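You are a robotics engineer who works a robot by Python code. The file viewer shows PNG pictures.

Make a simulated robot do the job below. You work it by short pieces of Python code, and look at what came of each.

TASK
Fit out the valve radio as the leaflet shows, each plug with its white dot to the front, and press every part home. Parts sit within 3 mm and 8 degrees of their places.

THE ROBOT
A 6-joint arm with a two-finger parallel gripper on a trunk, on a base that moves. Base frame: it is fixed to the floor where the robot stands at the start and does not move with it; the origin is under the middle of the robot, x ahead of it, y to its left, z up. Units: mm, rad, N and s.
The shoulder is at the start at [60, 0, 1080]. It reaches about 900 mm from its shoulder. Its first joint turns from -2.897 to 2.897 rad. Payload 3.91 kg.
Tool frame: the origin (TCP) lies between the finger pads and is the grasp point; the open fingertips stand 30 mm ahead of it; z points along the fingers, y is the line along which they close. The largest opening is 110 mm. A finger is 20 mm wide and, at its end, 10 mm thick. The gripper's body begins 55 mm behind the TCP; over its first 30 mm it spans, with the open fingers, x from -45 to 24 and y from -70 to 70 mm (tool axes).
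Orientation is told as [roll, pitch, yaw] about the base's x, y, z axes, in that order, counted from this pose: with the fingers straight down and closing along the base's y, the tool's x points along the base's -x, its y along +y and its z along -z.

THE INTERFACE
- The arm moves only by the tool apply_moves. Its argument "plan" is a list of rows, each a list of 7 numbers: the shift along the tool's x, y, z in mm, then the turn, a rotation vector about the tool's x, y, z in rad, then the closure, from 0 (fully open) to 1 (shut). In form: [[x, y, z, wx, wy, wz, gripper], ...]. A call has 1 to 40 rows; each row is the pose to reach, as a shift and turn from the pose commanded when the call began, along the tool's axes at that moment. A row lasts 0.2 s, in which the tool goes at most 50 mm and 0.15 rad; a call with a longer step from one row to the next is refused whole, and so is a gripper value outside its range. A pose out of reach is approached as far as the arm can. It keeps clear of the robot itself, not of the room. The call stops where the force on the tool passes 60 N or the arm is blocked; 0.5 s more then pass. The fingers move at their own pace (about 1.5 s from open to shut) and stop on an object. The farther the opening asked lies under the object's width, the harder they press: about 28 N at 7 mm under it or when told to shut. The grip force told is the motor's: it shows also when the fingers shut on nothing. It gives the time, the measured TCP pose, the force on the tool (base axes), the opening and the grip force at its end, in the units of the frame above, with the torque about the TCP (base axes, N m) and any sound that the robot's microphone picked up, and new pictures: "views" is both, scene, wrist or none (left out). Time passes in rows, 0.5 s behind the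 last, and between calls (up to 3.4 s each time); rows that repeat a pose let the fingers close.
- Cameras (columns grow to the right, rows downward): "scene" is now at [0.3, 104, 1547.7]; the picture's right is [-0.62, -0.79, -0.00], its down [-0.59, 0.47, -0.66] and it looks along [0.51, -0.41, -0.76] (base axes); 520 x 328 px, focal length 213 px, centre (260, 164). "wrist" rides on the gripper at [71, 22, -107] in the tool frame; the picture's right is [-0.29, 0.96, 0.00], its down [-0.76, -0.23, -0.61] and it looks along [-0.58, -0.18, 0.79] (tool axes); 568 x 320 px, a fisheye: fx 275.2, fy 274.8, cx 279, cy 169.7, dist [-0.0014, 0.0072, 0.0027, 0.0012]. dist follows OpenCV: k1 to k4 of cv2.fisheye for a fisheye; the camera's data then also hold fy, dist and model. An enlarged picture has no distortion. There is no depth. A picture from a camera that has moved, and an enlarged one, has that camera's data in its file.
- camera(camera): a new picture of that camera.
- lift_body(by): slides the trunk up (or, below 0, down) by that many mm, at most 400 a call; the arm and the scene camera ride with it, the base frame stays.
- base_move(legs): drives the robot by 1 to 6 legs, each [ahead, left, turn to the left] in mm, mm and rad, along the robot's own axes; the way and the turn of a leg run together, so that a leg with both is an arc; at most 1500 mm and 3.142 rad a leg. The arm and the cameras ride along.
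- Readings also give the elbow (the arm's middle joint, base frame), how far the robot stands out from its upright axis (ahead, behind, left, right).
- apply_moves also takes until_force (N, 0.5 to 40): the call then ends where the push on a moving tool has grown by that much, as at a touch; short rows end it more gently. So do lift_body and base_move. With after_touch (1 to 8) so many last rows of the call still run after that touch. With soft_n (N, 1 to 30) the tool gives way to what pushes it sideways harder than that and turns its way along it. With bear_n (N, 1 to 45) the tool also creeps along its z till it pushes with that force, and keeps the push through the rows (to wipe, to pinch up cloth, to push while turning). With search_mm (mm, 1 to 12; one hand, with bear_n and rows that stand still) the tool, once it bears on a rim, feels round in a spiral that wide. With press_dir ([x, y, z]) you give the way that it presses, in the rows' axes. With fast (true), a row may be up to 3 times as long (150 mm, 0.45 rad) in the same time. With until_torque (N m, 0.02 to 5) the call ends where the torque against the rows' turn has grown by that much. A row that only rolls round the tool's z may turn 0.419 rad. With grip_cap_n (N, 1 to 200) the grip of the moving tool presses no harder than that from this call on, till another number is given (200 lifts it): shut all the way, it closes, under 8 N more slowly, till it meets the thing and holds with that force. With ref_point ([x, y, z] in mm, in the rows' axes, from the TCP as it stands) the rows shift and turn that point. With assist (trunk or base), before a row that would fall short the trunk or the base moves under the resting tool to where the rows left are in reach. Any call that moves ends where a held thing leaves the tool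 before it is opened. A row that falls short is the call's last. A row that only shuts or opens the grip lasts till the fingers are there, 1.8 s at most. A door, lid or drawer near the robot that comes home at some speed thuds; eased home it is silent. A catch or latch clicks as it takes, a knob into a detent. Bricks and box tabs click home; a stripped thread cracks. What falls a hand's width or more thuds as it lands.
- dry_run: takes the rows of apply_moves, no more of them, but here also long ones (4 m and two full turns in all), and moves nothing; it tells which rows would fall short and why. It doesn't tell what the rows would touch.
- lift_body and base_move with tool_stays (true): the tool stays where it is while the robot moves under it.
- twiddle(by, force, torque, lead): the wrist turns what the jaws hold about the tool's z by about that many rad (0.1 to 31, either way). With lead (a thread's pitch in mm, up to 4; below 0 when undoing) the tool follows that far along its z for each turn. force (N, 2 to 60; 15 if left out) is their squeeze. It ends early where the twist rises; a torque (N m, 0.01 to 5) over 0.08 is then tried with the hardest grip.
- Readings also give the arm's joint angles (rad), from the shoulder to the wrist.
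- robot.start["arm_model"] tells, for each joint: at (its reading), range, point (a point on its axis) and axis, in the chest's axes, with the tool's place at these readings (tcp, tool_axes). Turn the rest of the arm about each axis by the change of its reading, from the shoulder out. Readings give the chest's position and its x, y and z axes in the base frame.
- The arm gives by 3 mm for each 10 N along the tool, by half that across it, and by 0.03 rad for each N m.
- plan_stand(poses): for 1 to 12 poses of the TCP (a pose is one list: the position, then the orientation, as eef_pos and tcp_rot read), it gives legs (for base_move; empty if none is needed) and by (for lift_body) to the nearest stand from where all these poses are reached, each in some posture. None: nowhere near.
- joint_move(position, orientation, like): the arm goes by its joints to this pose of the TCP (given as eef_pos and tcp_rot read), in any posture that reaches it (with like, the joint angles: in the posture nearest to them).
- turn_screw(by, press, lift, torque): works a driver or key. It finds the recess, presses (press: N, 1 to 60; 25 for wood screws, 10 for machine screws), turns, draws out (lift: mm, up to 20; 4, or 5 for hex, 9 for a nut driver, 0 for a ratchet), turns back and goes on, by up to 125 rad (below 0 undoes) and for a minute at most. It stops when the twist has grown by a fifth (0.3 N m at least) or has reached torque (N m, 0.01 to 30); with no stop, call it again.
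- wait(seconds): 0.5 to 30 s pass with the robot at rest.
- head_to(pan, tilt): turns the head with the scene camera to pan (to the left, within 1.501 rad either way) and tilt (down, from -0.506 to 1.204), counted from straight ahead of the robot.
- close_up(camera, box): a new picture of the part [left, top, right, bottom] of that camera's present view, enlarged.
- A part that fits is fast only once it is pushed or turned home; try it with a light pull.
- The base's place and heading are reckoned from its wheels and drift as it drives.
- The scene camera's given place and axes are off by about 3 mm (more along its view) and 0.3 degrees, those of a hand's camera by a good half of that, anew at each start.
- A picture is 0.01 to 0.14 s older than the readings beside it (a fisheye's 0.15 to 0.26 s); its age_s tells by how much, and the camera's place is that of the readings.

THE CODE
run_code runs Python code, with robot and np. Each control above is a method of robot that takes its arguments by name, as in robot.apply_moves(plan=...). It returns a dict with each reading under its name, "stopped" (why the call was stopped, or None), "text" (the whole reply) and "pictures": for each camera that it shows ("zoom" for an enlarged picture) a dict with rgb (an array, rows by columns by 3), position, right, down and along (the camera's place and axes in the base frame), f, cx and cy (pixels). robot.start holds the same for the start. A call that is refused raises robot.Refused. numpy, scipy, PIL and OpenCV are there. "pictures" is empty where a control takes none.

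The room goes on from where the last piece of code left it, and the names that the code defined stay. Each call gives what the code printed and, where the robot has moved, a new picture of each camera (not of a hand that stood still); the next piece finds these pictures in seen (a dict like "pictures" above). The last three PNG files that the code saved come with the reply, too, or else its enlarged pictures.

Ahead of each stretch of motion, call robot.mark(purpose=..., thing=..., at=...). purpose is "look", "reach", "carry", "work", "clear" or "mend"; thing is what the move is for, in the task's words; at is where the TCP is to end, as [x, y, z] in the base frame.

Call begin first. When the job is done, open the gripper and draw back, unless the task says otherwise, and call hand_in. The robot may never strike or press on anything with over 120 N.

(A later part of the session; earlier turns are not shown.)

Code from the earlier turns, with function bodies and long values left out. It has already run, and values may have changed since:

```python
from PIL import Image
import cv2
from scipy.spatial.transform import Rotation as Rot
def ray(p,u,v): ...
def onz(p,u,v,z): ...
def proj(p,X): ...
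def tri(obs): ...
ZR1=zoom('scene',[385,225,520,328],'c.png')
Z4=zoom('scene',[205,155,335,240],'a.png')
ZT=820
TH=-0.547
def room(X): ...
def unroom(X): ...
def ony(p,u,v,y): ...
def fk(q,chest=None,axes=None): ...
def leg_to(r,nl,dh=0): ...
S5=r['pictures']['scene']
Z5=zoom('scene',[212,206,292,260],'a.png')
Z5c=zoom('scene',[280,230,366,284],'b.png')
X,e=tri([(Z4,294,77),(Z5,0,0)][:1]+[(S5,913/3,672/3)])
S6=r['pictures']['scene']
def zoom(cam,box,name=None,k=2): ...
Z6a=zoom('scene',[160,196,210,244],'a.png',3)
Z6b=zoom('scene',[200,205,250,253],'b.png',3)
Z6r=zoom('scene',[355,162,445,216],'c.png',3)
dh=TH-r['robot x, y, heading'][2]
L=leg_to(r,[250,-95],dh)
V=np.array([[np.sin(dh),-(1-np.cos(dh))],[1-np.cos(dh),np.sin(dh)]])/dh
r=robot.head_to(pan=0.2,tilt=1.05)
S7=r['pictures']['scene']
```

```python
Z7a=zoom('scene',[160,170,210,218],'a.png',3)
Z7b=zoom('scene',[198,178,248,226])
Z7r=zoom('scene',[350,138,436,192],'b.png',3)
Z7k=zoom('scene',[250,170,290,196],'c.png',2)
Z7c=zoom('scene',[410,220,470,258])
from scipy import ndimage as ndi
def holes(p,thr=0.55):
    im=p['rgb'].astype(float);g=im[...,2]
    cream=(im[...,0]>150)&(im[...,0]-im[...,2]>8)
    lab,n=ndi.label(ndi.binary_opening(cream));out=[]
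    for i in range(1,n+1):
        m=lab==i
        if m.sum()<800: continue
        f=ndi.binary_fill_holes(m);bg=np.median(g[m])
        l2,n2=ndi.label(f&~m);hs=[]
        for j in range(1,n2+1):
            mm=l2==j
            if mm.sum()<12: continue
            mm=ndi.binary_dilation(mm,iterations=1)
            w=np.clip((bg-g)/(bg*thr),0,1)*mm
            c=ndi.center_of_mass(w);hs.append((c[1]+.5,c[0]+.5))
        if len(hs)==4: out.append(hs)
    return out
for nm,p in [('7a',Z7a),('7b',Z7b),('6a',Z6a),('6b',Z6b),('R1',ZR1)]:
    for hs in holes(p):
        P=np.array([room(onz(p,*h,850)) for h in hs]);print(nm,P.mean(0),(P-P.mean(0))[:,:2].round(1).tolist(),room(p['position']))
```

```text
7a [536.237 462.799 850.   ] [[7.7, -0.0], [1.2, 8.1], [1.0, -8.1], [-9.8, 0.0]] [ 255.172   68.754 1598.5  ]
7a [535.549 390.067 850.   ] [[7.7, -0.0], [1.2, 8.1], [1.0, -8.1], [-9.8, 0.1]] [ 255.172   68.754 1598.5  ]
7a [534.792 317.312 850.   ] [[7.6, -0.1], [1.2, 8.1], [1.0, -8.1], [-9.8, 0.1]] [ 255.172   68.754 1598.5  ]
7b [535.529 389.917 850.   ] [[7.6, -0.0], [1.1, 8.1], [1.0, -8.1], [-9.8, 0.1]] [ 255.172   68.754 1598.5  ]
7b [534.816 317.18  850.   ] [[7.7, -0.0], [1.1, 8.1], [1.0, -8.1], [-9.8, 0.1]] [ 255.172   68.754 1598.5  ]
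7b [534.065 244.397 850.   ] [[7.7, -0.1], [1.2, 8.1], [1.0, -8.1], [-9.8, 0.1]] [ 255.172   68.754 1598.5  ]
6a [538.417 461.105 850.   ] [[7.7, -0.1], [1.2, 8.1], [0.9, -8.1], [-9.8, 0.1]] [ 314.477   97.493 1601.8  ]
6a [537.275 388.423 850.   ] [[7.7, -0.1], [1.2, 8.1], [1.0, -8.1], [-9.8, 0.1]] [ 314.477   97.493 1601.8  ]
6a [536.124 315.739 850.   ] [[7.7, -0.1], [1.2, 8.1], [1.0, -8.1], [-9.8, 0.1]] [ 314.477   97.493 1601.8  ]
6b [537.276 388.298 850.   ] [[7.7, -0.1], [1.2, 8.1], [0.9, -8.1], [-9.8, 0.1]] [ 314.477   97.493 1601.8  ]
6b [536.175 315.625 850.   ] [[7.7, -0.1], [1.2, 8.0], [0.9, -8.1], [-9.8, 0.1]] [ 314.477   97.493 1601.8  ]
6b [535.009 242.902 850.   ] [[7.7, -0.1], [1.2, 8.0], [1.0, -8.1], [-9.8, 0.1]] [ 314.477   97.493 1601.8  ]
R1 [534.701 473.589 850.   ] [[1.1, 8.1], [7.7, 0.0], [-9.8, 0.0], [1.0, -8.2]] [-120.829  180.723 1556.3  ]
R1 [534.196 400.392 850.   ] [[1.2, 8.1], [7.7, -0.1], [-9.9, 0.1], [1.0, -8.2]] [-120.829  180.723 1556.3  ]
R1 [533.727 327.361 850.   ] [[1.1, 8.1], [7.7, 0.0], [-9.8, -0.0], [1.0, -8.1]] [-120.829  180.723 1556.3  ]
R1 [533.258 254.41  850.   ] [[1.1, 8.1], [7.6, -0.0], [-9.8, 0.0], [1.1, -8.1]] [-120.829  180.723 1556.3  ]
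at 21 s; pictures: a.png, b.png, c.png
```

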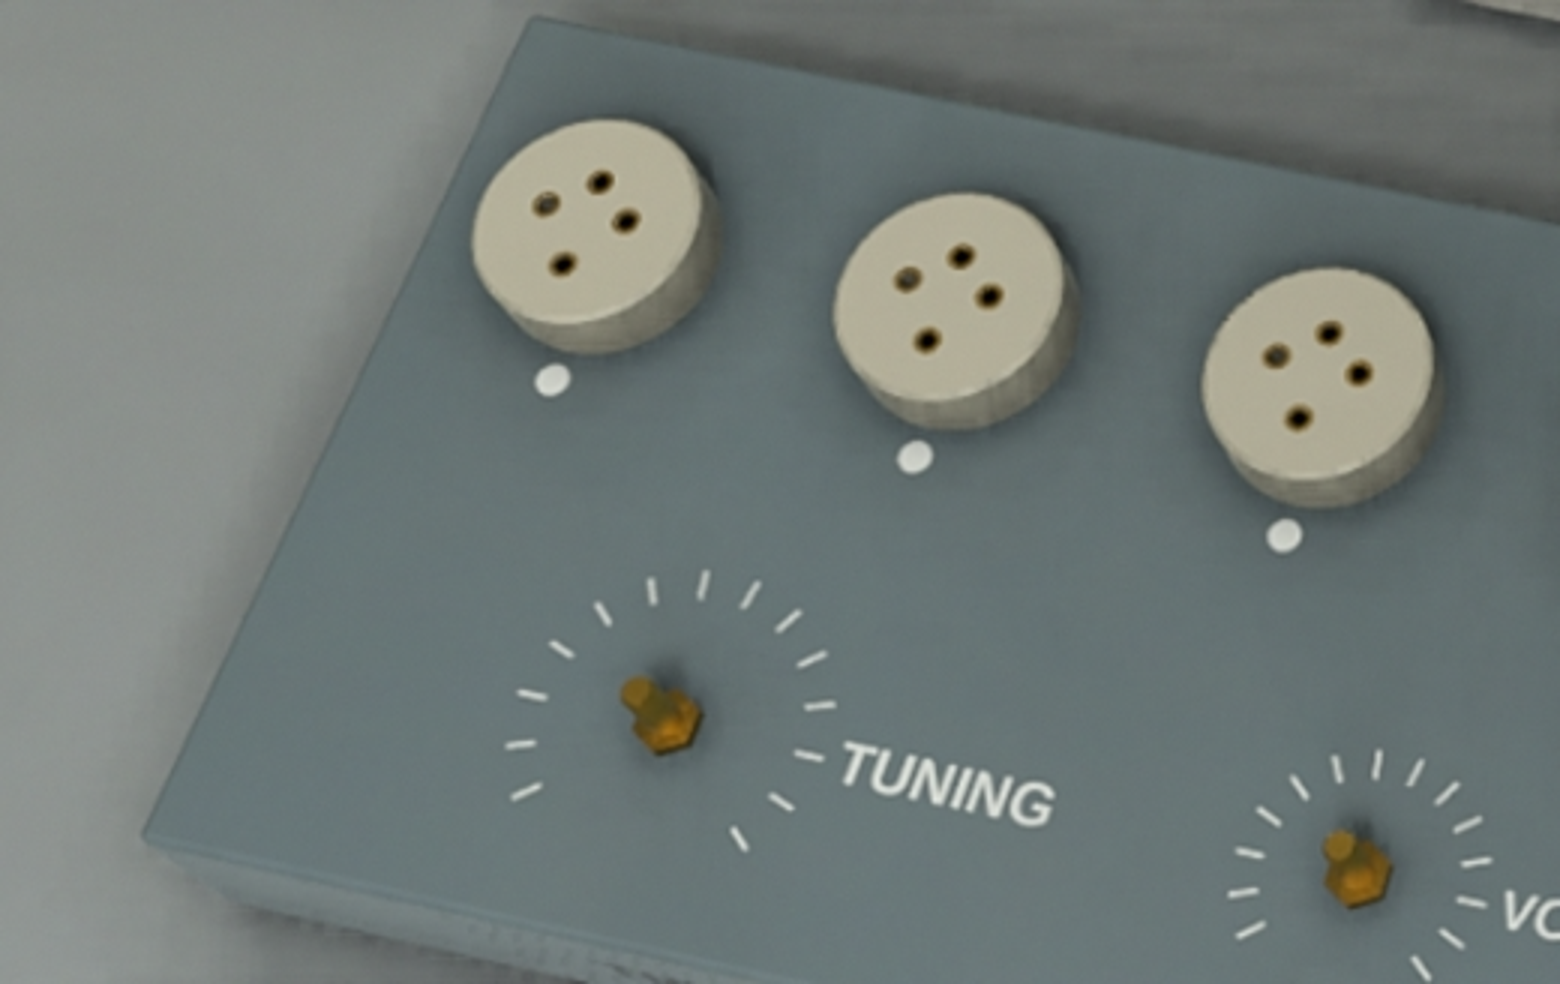

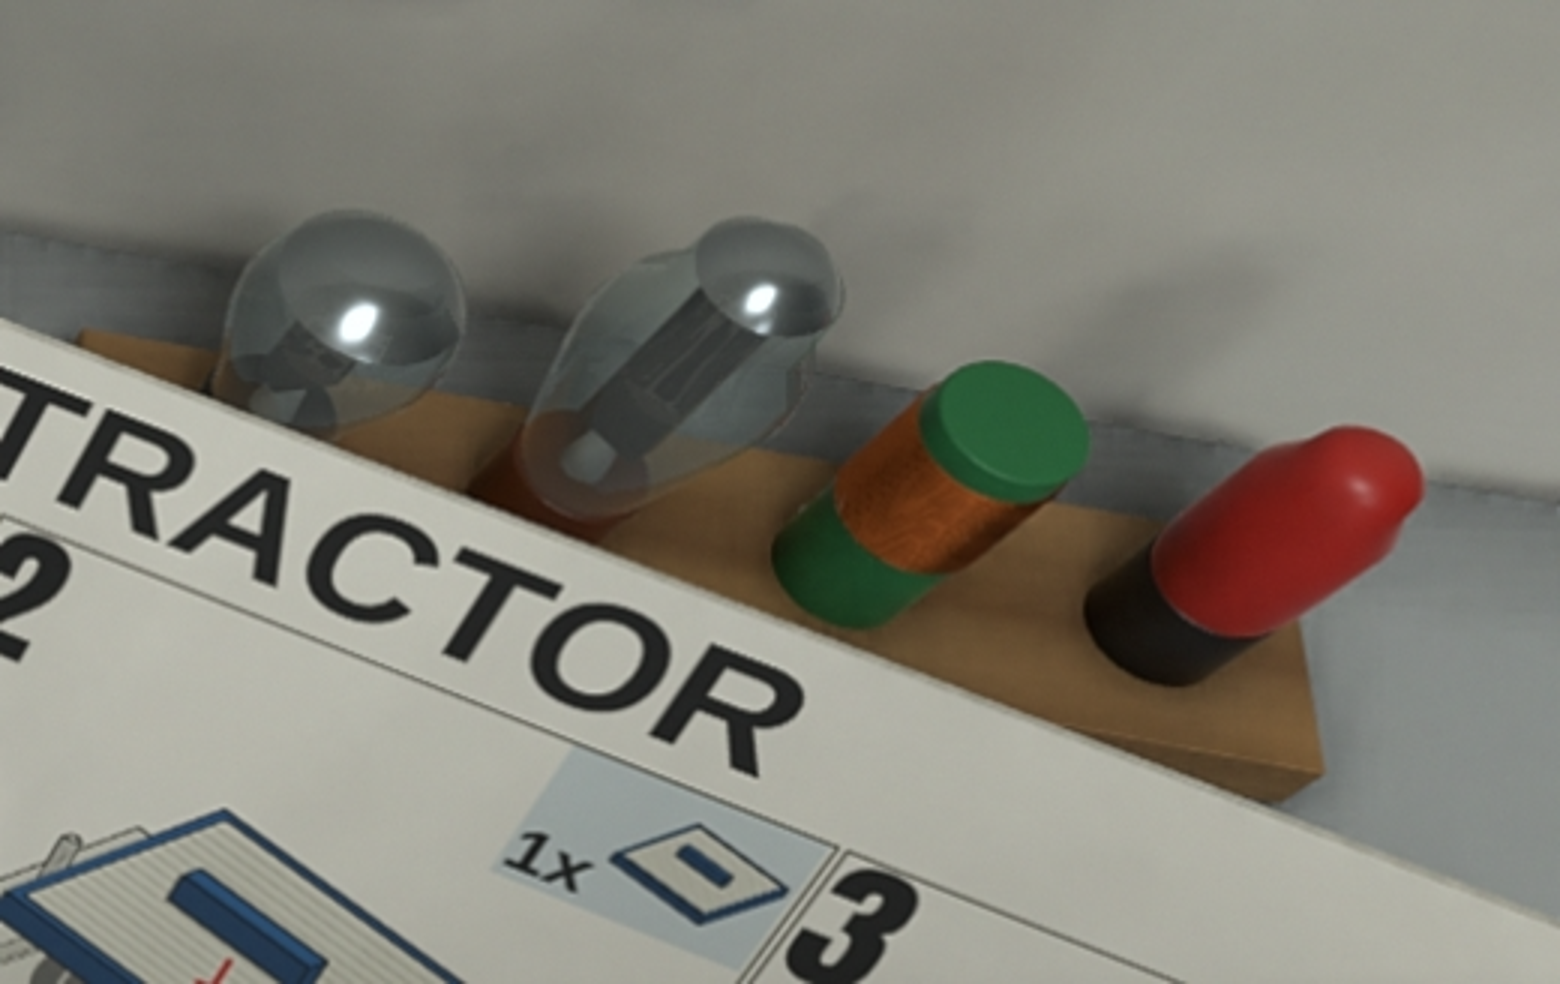

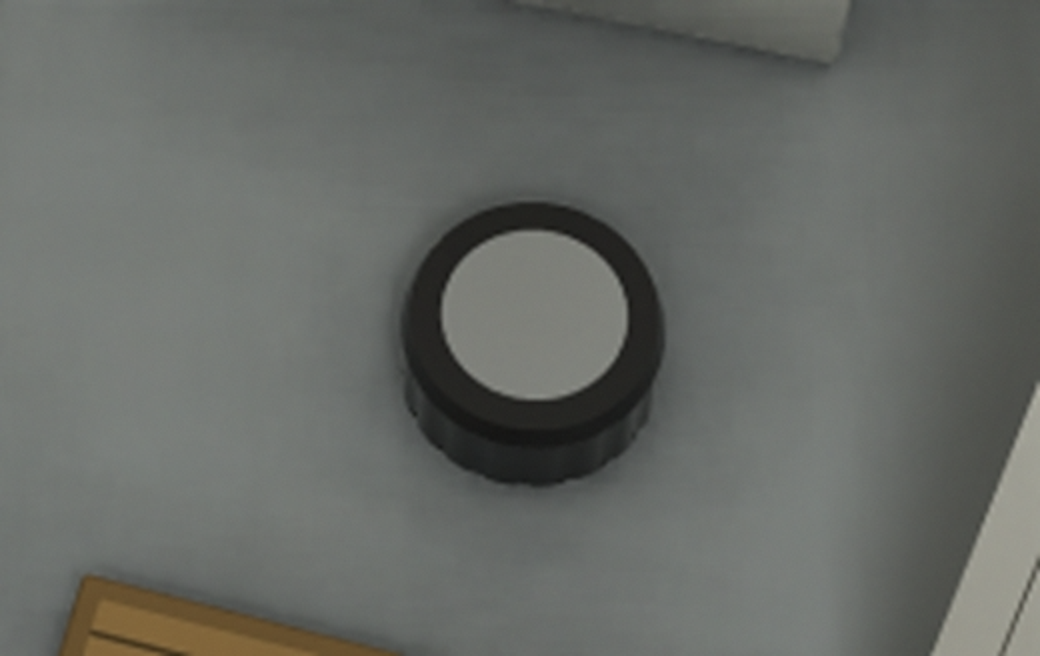

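```python
from scipy.spatial.transform import Slerp
R0=np.diag([-1.,1,-1])
def Rz(a): return Rot.from_euler('z',a).as_matrix()
def ori(psi,al=0,ro=0): return Rz(TH+psi)@Rot.from_euler('y',-al).as_matrix()@Rot.from_euler('x',ro).as_matrix()@R0
def pose(r): return np.array(r['eef_pos'],float),Rot.from_euler('xyz',r['tcp_rot']).as_matrix()@R0
def angs(R):
    M=Rz(-TH)@R@R0;y,p,ro=Rot.from_matrix(M).as_euler('ZYX');return np.array([y,-p,ro])
class St: pass
C=St();C.p,C.R=pose(r);C.g=0.0;C.r=r;C.a=angs(C.R)
def gfor(w): return float(np.clip(1-w/110,0,1))
def rows_for(ps):
    return [[*map(float,C.R.T@(p-C.p)),*map(float,Rot.from_matrix(C.R.T@R).as_rotvec()),float(g)] for p,R,g in ps]
def path(wps,step=42,rstep=0.125,rad=70,ease=3):
    """wps: (room xyz, (psi,tilt[,roll]), grip); corners rounded"""
    K=[np.r_[room(C.p),C.a,C.g]]+[np.r_[w[0],(list(w[1])+[0])[:3],w[2]] for w in wps]
    D=[K[0]]
    for i in range(1,len(K)-1):
        a,b,c=K[i-1:i+2];ri=rad[i-1] if hasattr(rad,'__len__') else rad
        fa=min(.5 if i>1 else .9,ri/max(1e-6,np.linalg.norm((b-a)[:3])));fc=min(.5 if i<len(K)-2 else .9,ri/max(1e-6,np.linalg.norm((c-b)[:3])))
        A=b+(a-b)*fa;B=b+(c-b)*fc
        D+=[(1-t)**2*A+2*t*(1-t)*b+t*t*B for t in np.linspace(0,1,21)]
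    D=np.array(D+[K[-1]]);d=np.diff(D,axis=0)
    s=np.r_[0,np.cumsum(np.maximum(np.linalg.norm(d[:,:3],axis=1)/step,np.linalg.norm(d[:,3:6],axis=1)/rstep)+1e-9)]
    n=1
    while True:
        i=np.arange(n);v=np.minimum(1,np.minimum(i+1,n-i)/ease)
        if v.sum()>=s[-1]-1e-6: break
        n+=1
    t=np.cumsum(v)/v.sum()*s[-1]
    Q=np.array([np.interp(t,s,D[:,j]) for j in range(7)]).T
    return Q
def toposes(Q): return [(unroom(q[:3]),ori(*q[3:6]),np.clip(q[6],0,1)) for q in Q]
def show(r):
    p,R=pose(r)
    print('t',r['time_s'],'tcp',room(p).round(1),'ang',angs(R),'F',room(r['ft_force']).round(1),'T',room(r['torque']).round(2),'gap',r['finger_gap'],'gf',r['gripper_force'],'stop',r['stopped'],'q',r['joint angles'])
    known=('time_s','eef_pos','tcp_rot','ft_force','torque','finger_gap','gripper_force','joint angles','elbow','trunk travel','robot x','stands out','chest','head pan')
    for l in r['text'].splitlines():
        if not l.startswith(known): print('  >',l)
def sync(r):
    C.p,C.R=pose(r);a=angs(C.R);a[0]+=2*np.pi*round((C.a[0]-a[0])/(2*np.pi));C.a=a
def run(Q,hold=0,**kw):
    Q=np.vstack([Q]+[Q[-1:]]*hold);ps=toposes(Q)
    r=robot.apply_moves(plan=rows_for(ps),**kw)
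    C.p,C.R,C.g=ps[-1];C.a=Q[-1,3:6].copy();C.r=r
    if r['stopped'] or 'bear_n' in kw or 'soft_n' in kw: sync(r)
    show(r);return r
def dry(Q): print(len(Q),robot.dry_run(plan=rows_for(toposes(Q)))['text'])
for nm,p,pts in [('6',Z6r,[(103,326),(1354,776),(700,664)]),('7',Z7r,[(84,330),(1323,770),(1090,728),(1160,521)]),('5',Z5,[(276,800),(1258,328),(640,800)])]:
    print(nm,[room(onz(p,u/3,v/3,820)) for u,v in pts])
for z in (880,887,895): print(room(onz(Z7r,1012/3,422/3,z)),room(onz(Z6r,1041/3,443/3,z)),room(onz(Z5,896/3,295/3,z)),room(onz(Z4,158,113,z)))
AL=0.33
Q=path([([600,-430,1141],(0,0.05),gfor(70)),([730,-402,1105],(0,0.1),gfor(56))]);dry(Q)
dry(path([([600,-430,1141],(0,0.05),.5),([730,-402,1105],(0,0.1),.5),([780,-470,860],(0,AL),.5)]))
print(robot.plan_stand(poses=[[*unroom(p),*Rot.from_matrix(ori(*a)@R0).as_euler('xyz')] for p,a in [([533,459,900],(np.pi,AL)),([533,459,1050],(np.pi,AL)),([780,-470,860],(0,AL)),([760,-470,1180],(0,AL))]])['text'])
```

```text
6 [array([ 814.362, -232.734,  820.   ]), array([ 750.885, -500.891,  820.   ]), array([ 750.666, -361.138,  820.   ])]
7 [array([ 815.092, -230.407,  820.   ]), array([ 753.3  , -498.909,  820.   ]), array([ 753.607, -449.602,  820.   ]), array([ 812.682, -472.784,  820.   ])]
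5 [array([ 809.862, -235.655,  820.   ]), array([ 747.259, -504.645,  820.   ]), array([ 751.729, -297.695,  820.   ])]
[ 788.963 -403.364  880.   ] [ 785.898 -406.221  880.   ] [ 782.834 -408.279  880.   ] [ 785.37 -408.21  880.  ]
[ 783.762 -398.764  887.   ] [ 781.326 -401.336  887.   ] [ 778.451 -404.269  887.   ] [ 778.647 -403.12   887.   ]
[ 777.819 -393.508  895.   ] [ 776.101 -395.753  895.   ] [ 773.441 -399.687  895.   ] [ 770.963 -397.302  895.   ]
15 every row is in reach
21 every row is in reach
legs: [[75.0, 75.0, 0.0], [0.0, 0.0, -0.262]]
by: 0.0
at 21 s; pictures: scene, wrist
```

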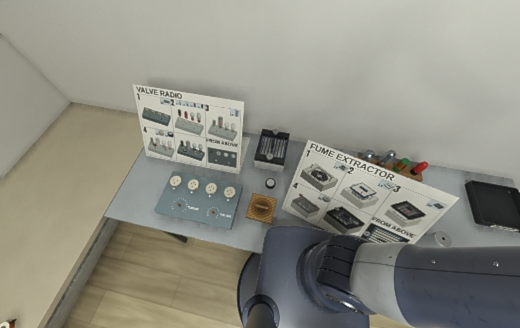

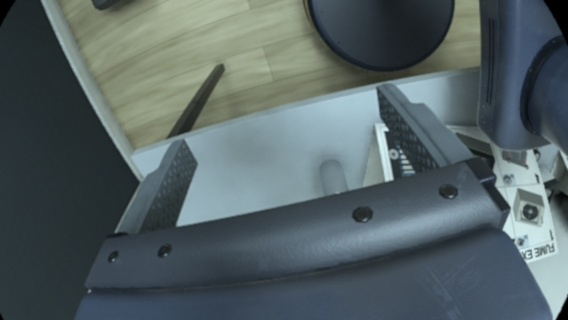

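```python
from scipy.optimize import least_squares
def ik(p,a,q0=None):
    ch=np.array(C.r['chest position']);A=np.array(C.r['chest axes']).T
    P=A.T@(unroom(p)-ch);R=A.T@ori(*a);idx=[0,1,3,4,5,6]
    if q0 is None:
        q1=-np.arctan2(P[1],P[0]-60);q0=[q1,0.9,0,1.0,0,1.2,-a[0]-q1]
    def f(x):
        q=np.zeros(7);q[idx]=x;_,t,T=fk(q)
        return np.r_[(t-P)/200,Rot.from_matrix(T@R.T).as_rotvec()]
    s=least_squares(f,np.array(q0)[idx]);q=np.zeros(7);q[idx]=s.x
    return q,s.cost,[room(ch+A@x) for x in fk(q)[0]]
for p,a in [([533,459,900],(np.pi,AL)),([533,459,1050],(np.pi,AL)),([780,-470,860],(0,AL)),([760,-470,1180],(0,AL))]:
    q,c,pts=ik(p,a);print(p,q,round(c,6),pts[3],pts[5])
    print(robot.plan_stand(poses=[[*unroom(p),*Rot.from_matrix(ori(*a)@R0).as_euler('xyz')]])['text'])
Q=path([([730,-402,1200],(0,AL),.5),([650,100,1200],(2,AL),.5),([533,459,1000],(np.pi,AL),.5),([533,459,890],(np.pi,AL),.5)],step=80,rstep=.3,ease=1);dry(Q)
```

```text
[533, 459, 900] [-1.089  1.287  0.     0.765  0.307  1.26  -2.166] 0.0 [ 469.325  206.558 1276.011] [ 599.444  459.045 1093.982]
legs: [[0.0, 75.0, 0.0]]
by: 0.0
[533, 459, 1050] [-1.089  1.066  0.     0.728  0.293  1.506 -2.089] 0.0 [ 452.376  173.666 1347.615] [ 599.441  459.061 1243.982]
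legs: [[0.0, 150.0, 0.0]]
by: 0.0
[780, -470, 860] [ 0.756  1.189  0.     1.15   0.404  0.596 -1.063] 0.0 [ 551.97  -319.298 1308.783] [ 713.603 -470.103 1053.904]
legs: []
by: 0.0
[760, -470, 1180] [ 0.782  0.675  0.     1.028  0.245  1.208 -0.837] 0.0 [ 458.754 -239.498 1448.1  ] [ 693.607 -470.076 1373.908]
legs: [[0.0, -75.0, 0.0]]
by: 0.0
20 every row is in reach
at 21 s; pictures: scene, wrist
```

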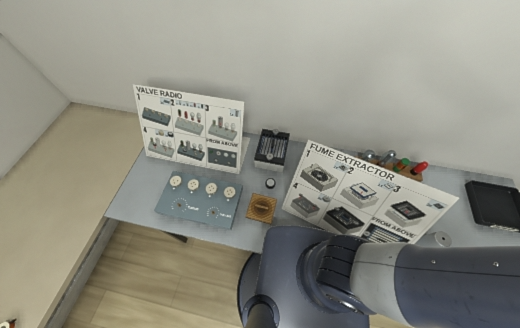

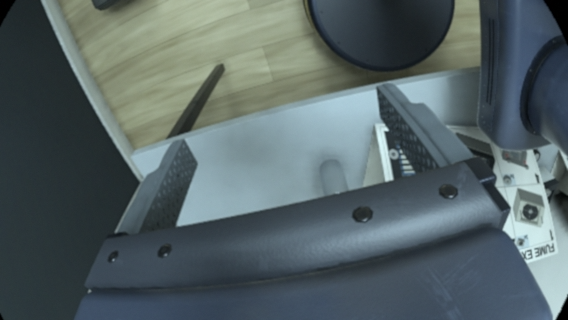

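```python
robot.mark(purpose='reach',thing='green coil',at=unroom([782,-400,866]).tolist())
Q=path([([620,-425,1141],(0,0.05),gfor(70)),([730,-402,1095],(0,0.1),gfor(56))])
r=run(Q)
W1=robot.camera(camera='wrist')['pictures']['wrist']
Image.fromarray(W1['rgb']).resize((1704,960),Image.LANCZOS).save('a.png')
```

```text
t 25.0 tcp [ 731.4 -401.7 1095.6] ang [0.001 0.1   0.003] F [ 0.1  0.5 -0.5] T [ 0.02  0.01 -0.02] gap 54.8 gf 0.0 stop None q [0.661, 0.66, 0.0, 1.285, 0.072, 1.121, -0.686]
  > joints allow a turn about the tool's z of: [3.665, -2.269]
at 25 s; pictures: scene, wrist, a.png
```

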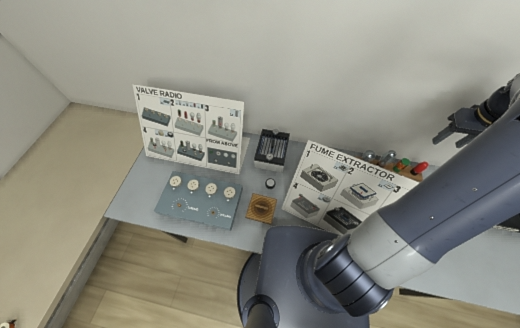

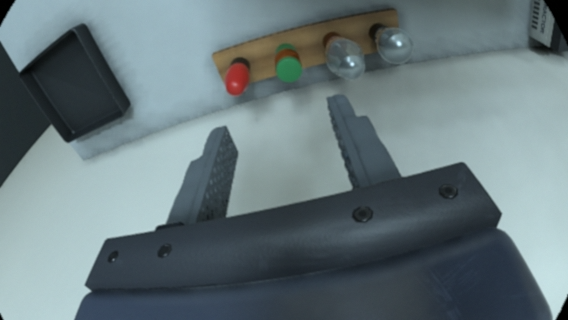

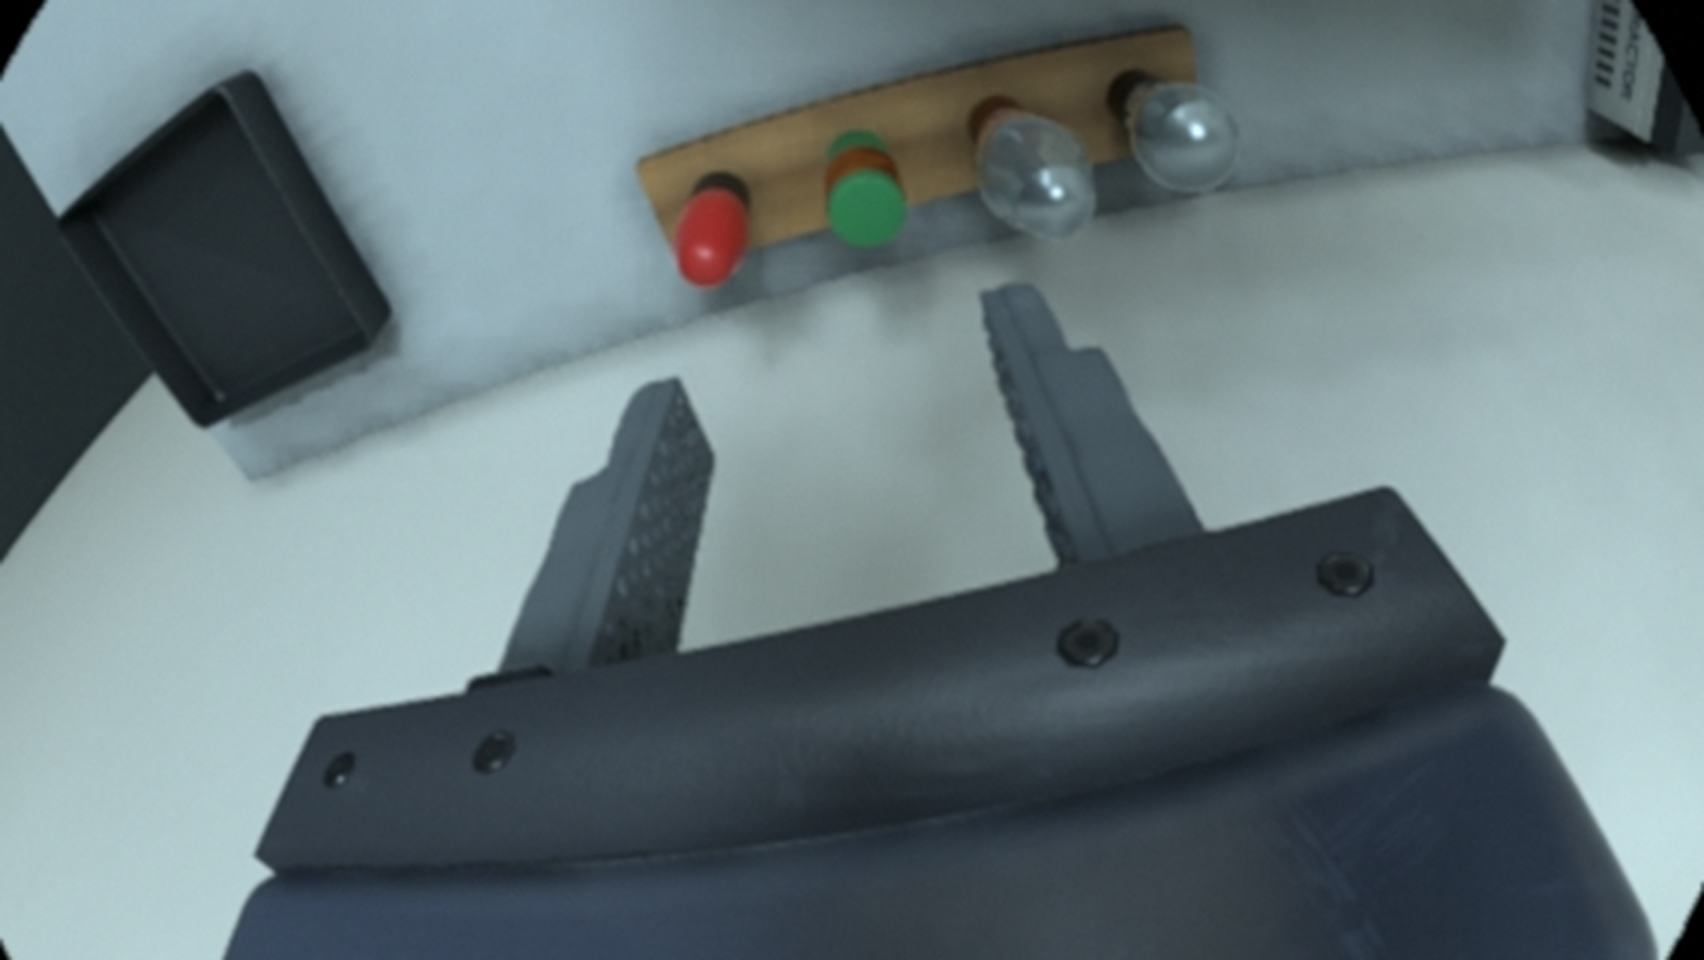

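```python
W1a=zoom('wrist',[208,15,312,119],'a.png',2)
W1b=zoom('wrist',[315,0,419,104],'b.png',2)
W1c=zoom('wrist',[400,0,560,90],'c.png',2)
W1f=zoom('wrist',[190,70,380,200])
Zh=zoom('scene',[425,85,520,160])
```

```text
at 25 s; pictures: a.png, b.png, c.png
```

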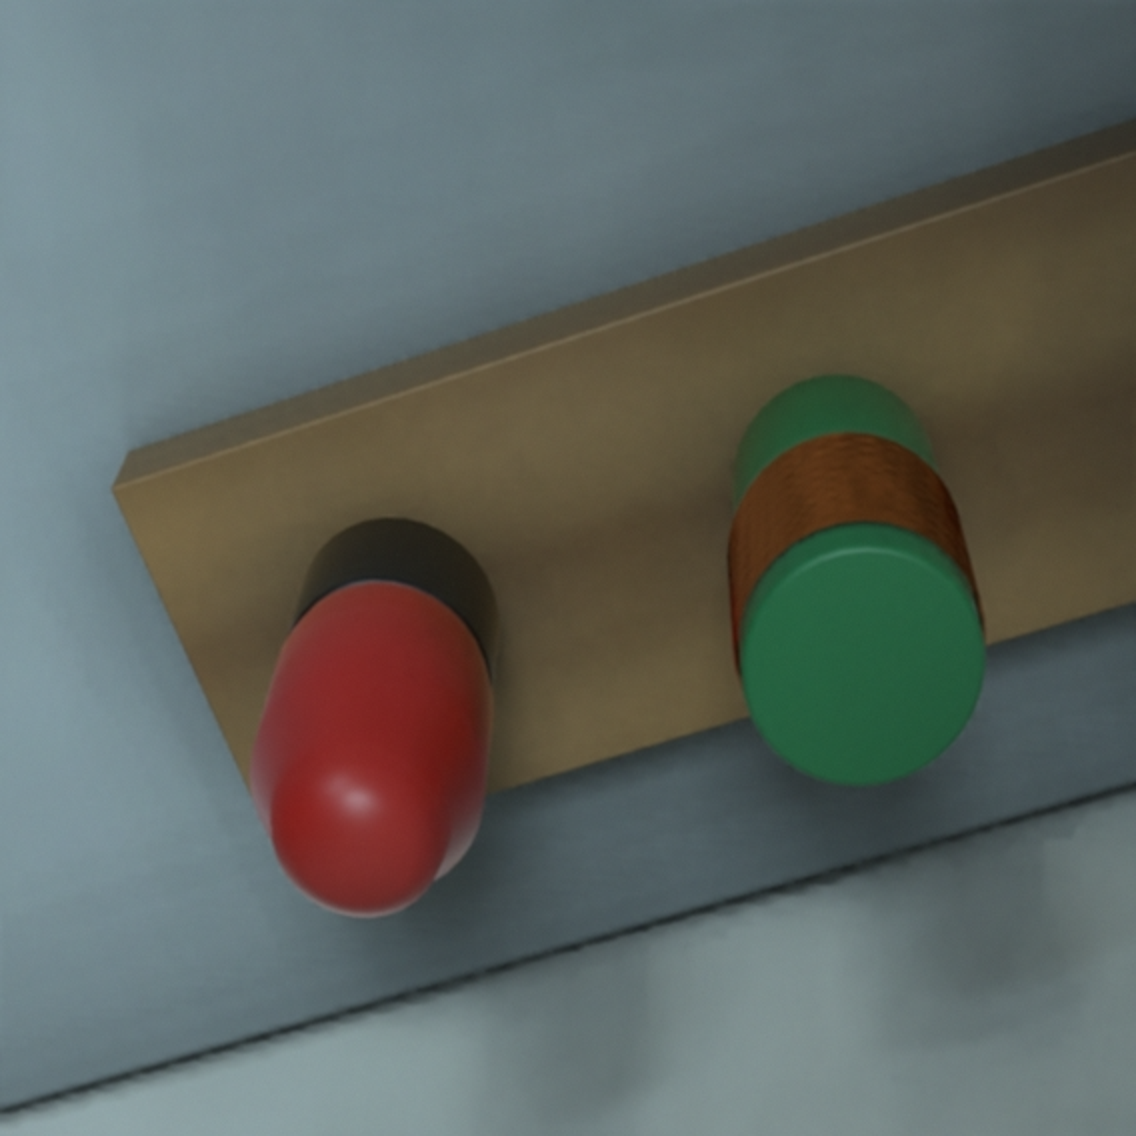

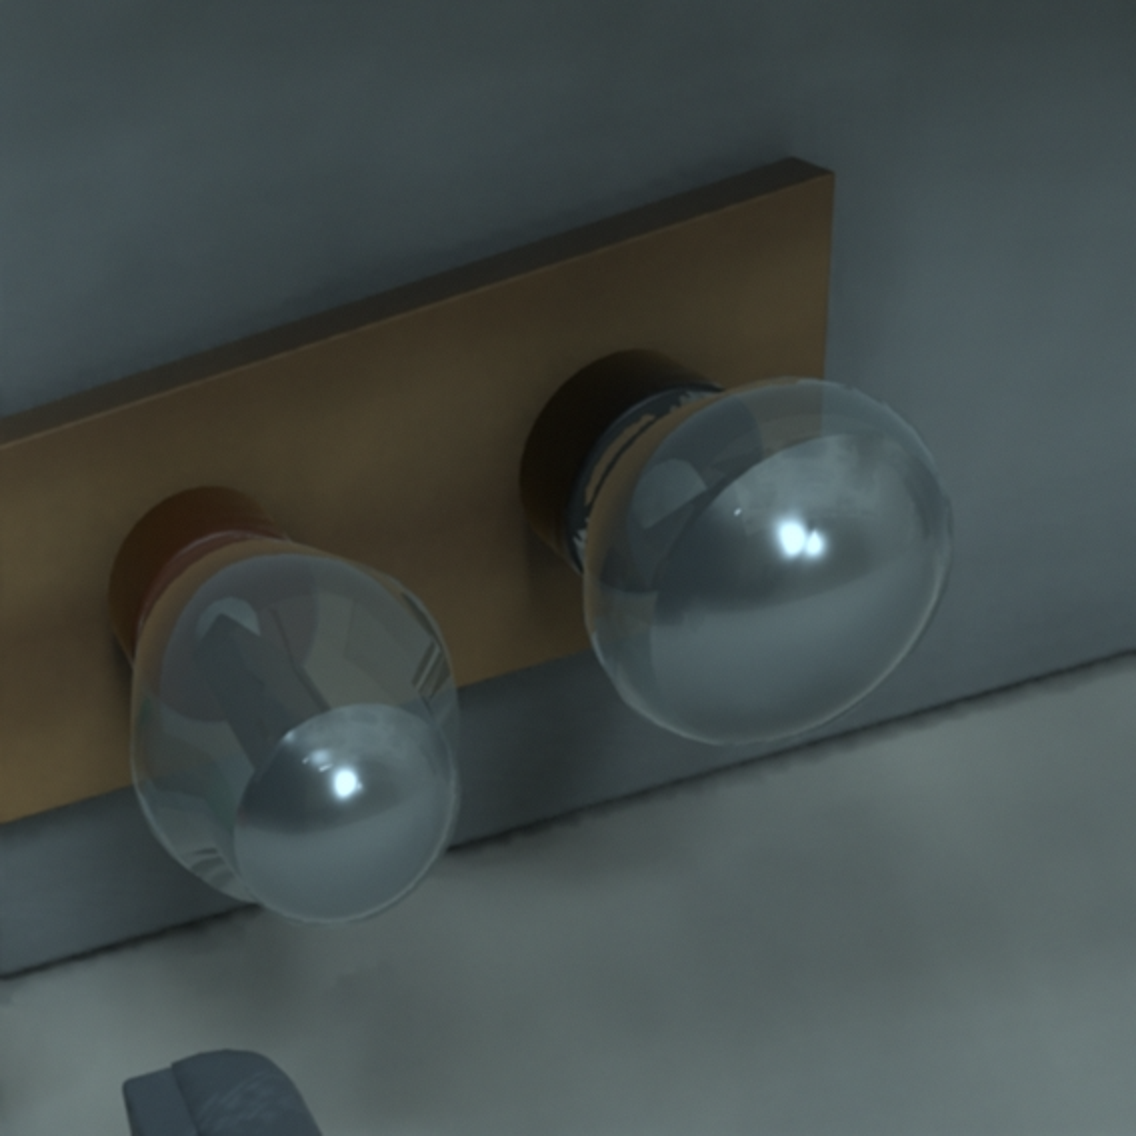

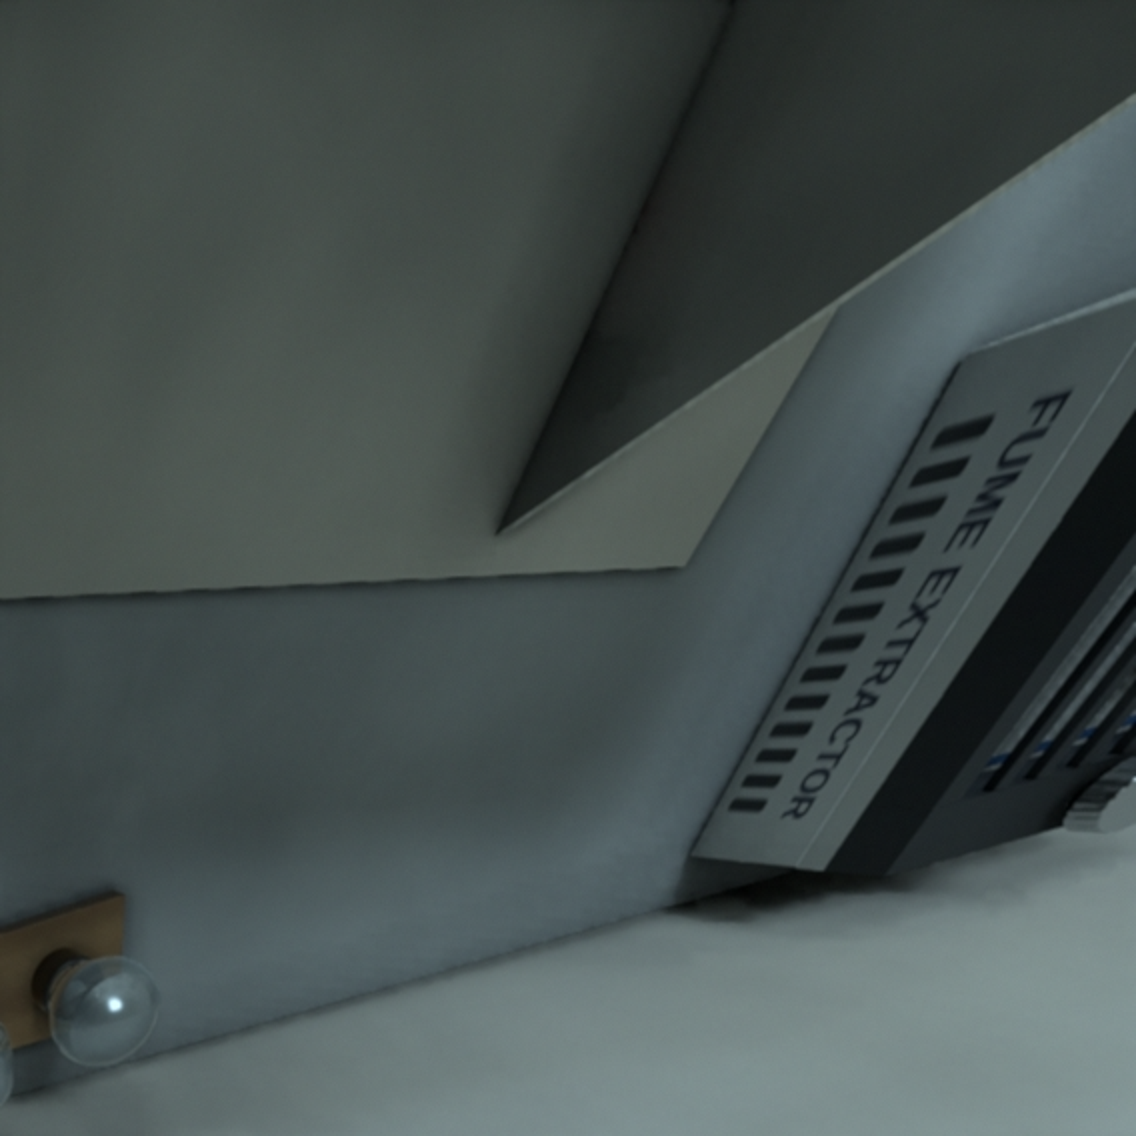

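```python
W1d=zoom('wrist',[120,0,440,60],'a.png',2)
def fitcirc(P):
    P=np.array(P)[:,:2];A=np.c_[2*P,np.ones(len(P))];x=np.linalg.lstsq(A,(P**2).sum(1),rcond=None)[0]
    rr=np.sqrt(x[2]+x[0]**2+x[1]**2);return np.r_[x[:2],rr,np.std(np.linalg.norm(P-x[:2],axis=1))]
def circ(p,pts,z,k=2): return fitcirc([room(onz(p,u/k,v/k,z)) for u,v in pts])
print(tri([(W1a,113/2,488/2),(Z7r,1323/3,770/3)]),tri([(W1a,863/2,666/2),(Z7r,1012/3,422/3)]))
for z in (820,826):
    e=np.array([room(onz(p,u/2,v/2,z)) for p,u,v in [(W1a,113,488),(W1a,1130,152),(W1b,4,447),(W1b,834,173)]]);print(e,np.arctan2(e[0,0]-e[3,0],e[3,1]-e[0,1]))
    print('back',[room(onz(p,u/2,v/2,z)) for p,u,v in [(W1a,492,793),(W1a,1130,603),(W1b,585,653)]])
    print('green',circ(W1a,[(735,470),(762,407),(838,373),(900,397),(932,450)],z),'red',circ(W1a,[(303,585),(335,537),(396,517),(465,547),(497,615)],z))
    print('tall',circ(W1b,[(115,630),(110,590),(140,520),(210,486),(262,507)],z),'round',circ(W1b,[(533,528),(520,480),(555,392),(635,350),(675,361)],z))
for z in (887,893): print('top',circ(W1a,[(743,668),(863,784),(985,660),(863,545),(778,752),(950,745)],z))
print('wall',room(onz(W1a,2,555,803)),room(onz(W1b,565,327,803)))
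```

```text
(array([ 379.835, -804.429,  834.48 ]), [1.6677734309010026, 1.6677734309011485]) (array([ 456.84 , -738.574,  896.338]), [2.3278582052580776, 2.327858205258119])
[[ 745.296 -495.055  820.   ]
 [ 746.627 -344.877  820.   ]
 [ 746.894 -353.516  820.   ]
 [ 748.033 -225.779  820.   ]] -0.010163283201707013
back [array([ 805.31 , -459.469,  820.   ]), array([ 806.385, -356.528,  820.   ]), array([ 807.809, -263.799,  820.   ])]
green [ 775.685 -394.589   14.667    0.039] red [ 775.174 -462.686   14.716    0.091]
tall [ 776.715 -326.607   14.788    0.068] round [ 777.388 -258.86    14.711    0.073]
[[ 743.76  -493.218  826.   ]
 [ 745.07  -345.44   826.   ]
 [ 745.333 -353.941  826.   ]
 [ 746.454 -228.245  826.   ]] -0.010163283201706052
back [array([ 802.815, -458.2  ,  826.   ]), array([ 803.873, -356.904,  826.   ]), array([ 805.274, -265.657,  826.   ])]
green [ 773.664 -394.357   14.433    0.038] red [ 773.161 -461.366   14.481    0.09 ]
tall [ 774.677 -327.462   14.552    0.067] round [ 775.339 -260.798   14.475    0.072]
top [ 776.266 -394.612   15.307    0.019]
top [ 773.795 -394.329   15.009    0.019]
wall [ 841.838 -568.746  803.   ] [ 845.233 -162.451  803.   ]
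at 25 s; pictures: a.png
```

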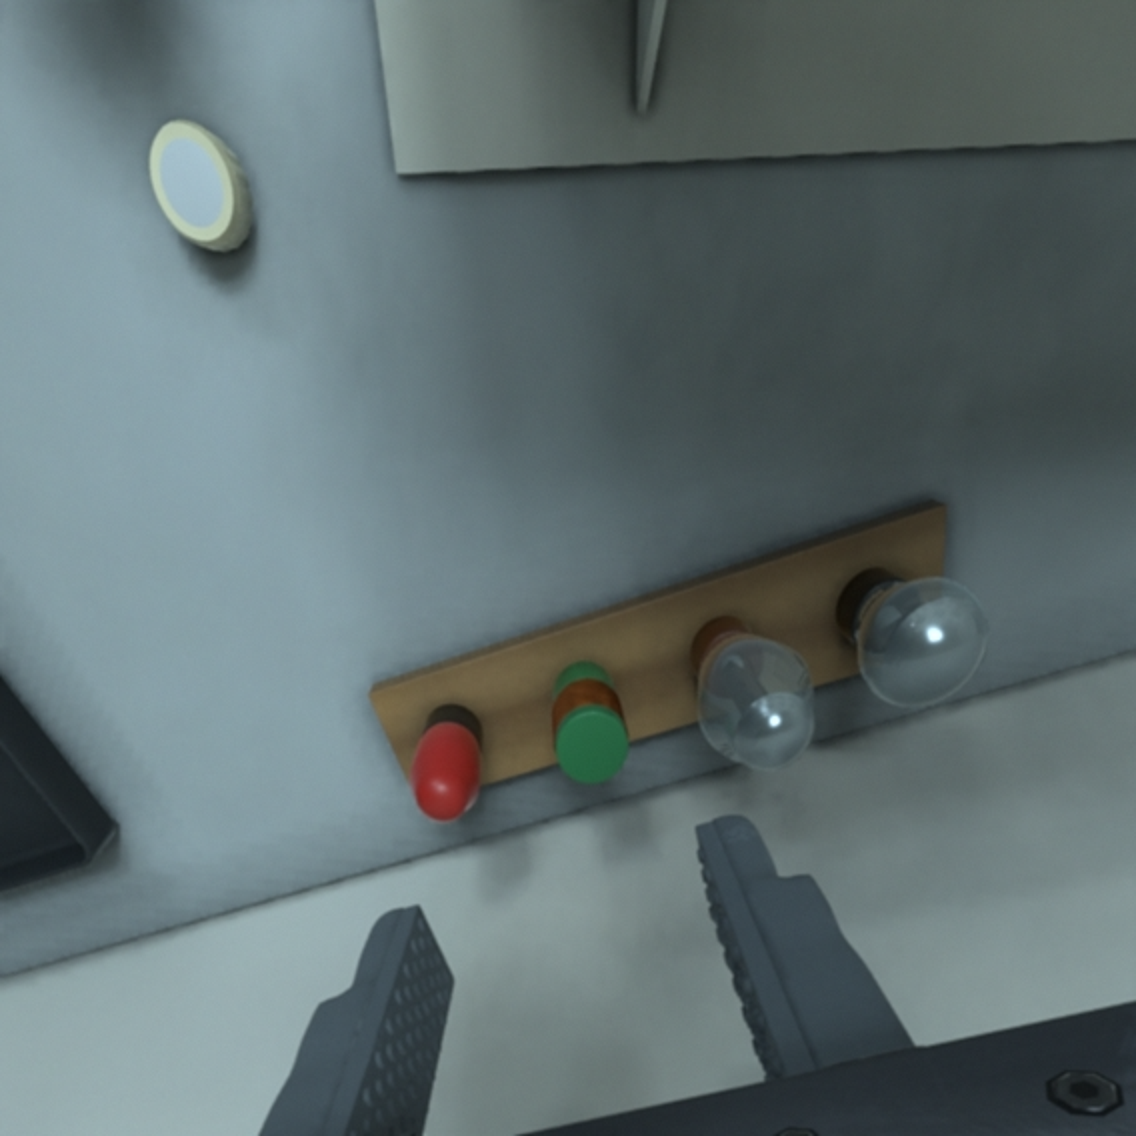

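```python
print('small knob',room(onz(W1d,192/2,183/2,822)),'plate corner',room(onz(W1d,397/2,174/2,805)))
def draw(p,items,name,k=2,gain=1.0):
    h,w=p['rgb'].shape[:2]
    im=np.array(Image.fromarray(np.clip(p['rgb']*float(gain),0,255).astype(np.uint8)).resize((w*k,h*k),Image.BICUBIC))
    for P,col in items:
        for X in np.atleast_2d(P):
            u=proj(p,X)*k-.5
            if np.all(np.abs(u)<5000): cv2.circle(im,(int(u[0]*16),int(u[1]*16)),20,col,-1,cv2.LINE_AA,4)
    Image.fromarray(im).save(name)
def ring(c,rad,n=48): return np.array([unroom(np.array(c,float)+[rad*np.cos(t),rad*np.sin(t),0]) for t in np.arange(n)*2*np.pi/n])
p,R=pose(C.r);g=C.r['finger_gap']/2
pts=[p+R@[x,y,z] for x in (-10,10) for y in (-g,g) for z in range(-30,31,5)]
draw(W1f,[(np.array(pts),(255,0,0))],'a.png')
print('cam in tool',R.T@(W1f['position']-p),R.T@W1f['right'],R.T@W1f['along'])
draw(Zh,[(np.array(pts),(255,0,0))],'b.png',3,1.5)
```

```text
small knob [ 579.581 -474.784  822.   ] plate corner [ 594.74  -410.224  805.   ]
cam in tool [  71.742   22.039 -107.434] [-0.291  0.957 -0.002] [-0.581 -0.175  0.795]
at 25 s; pictures: a.png, b.png
```

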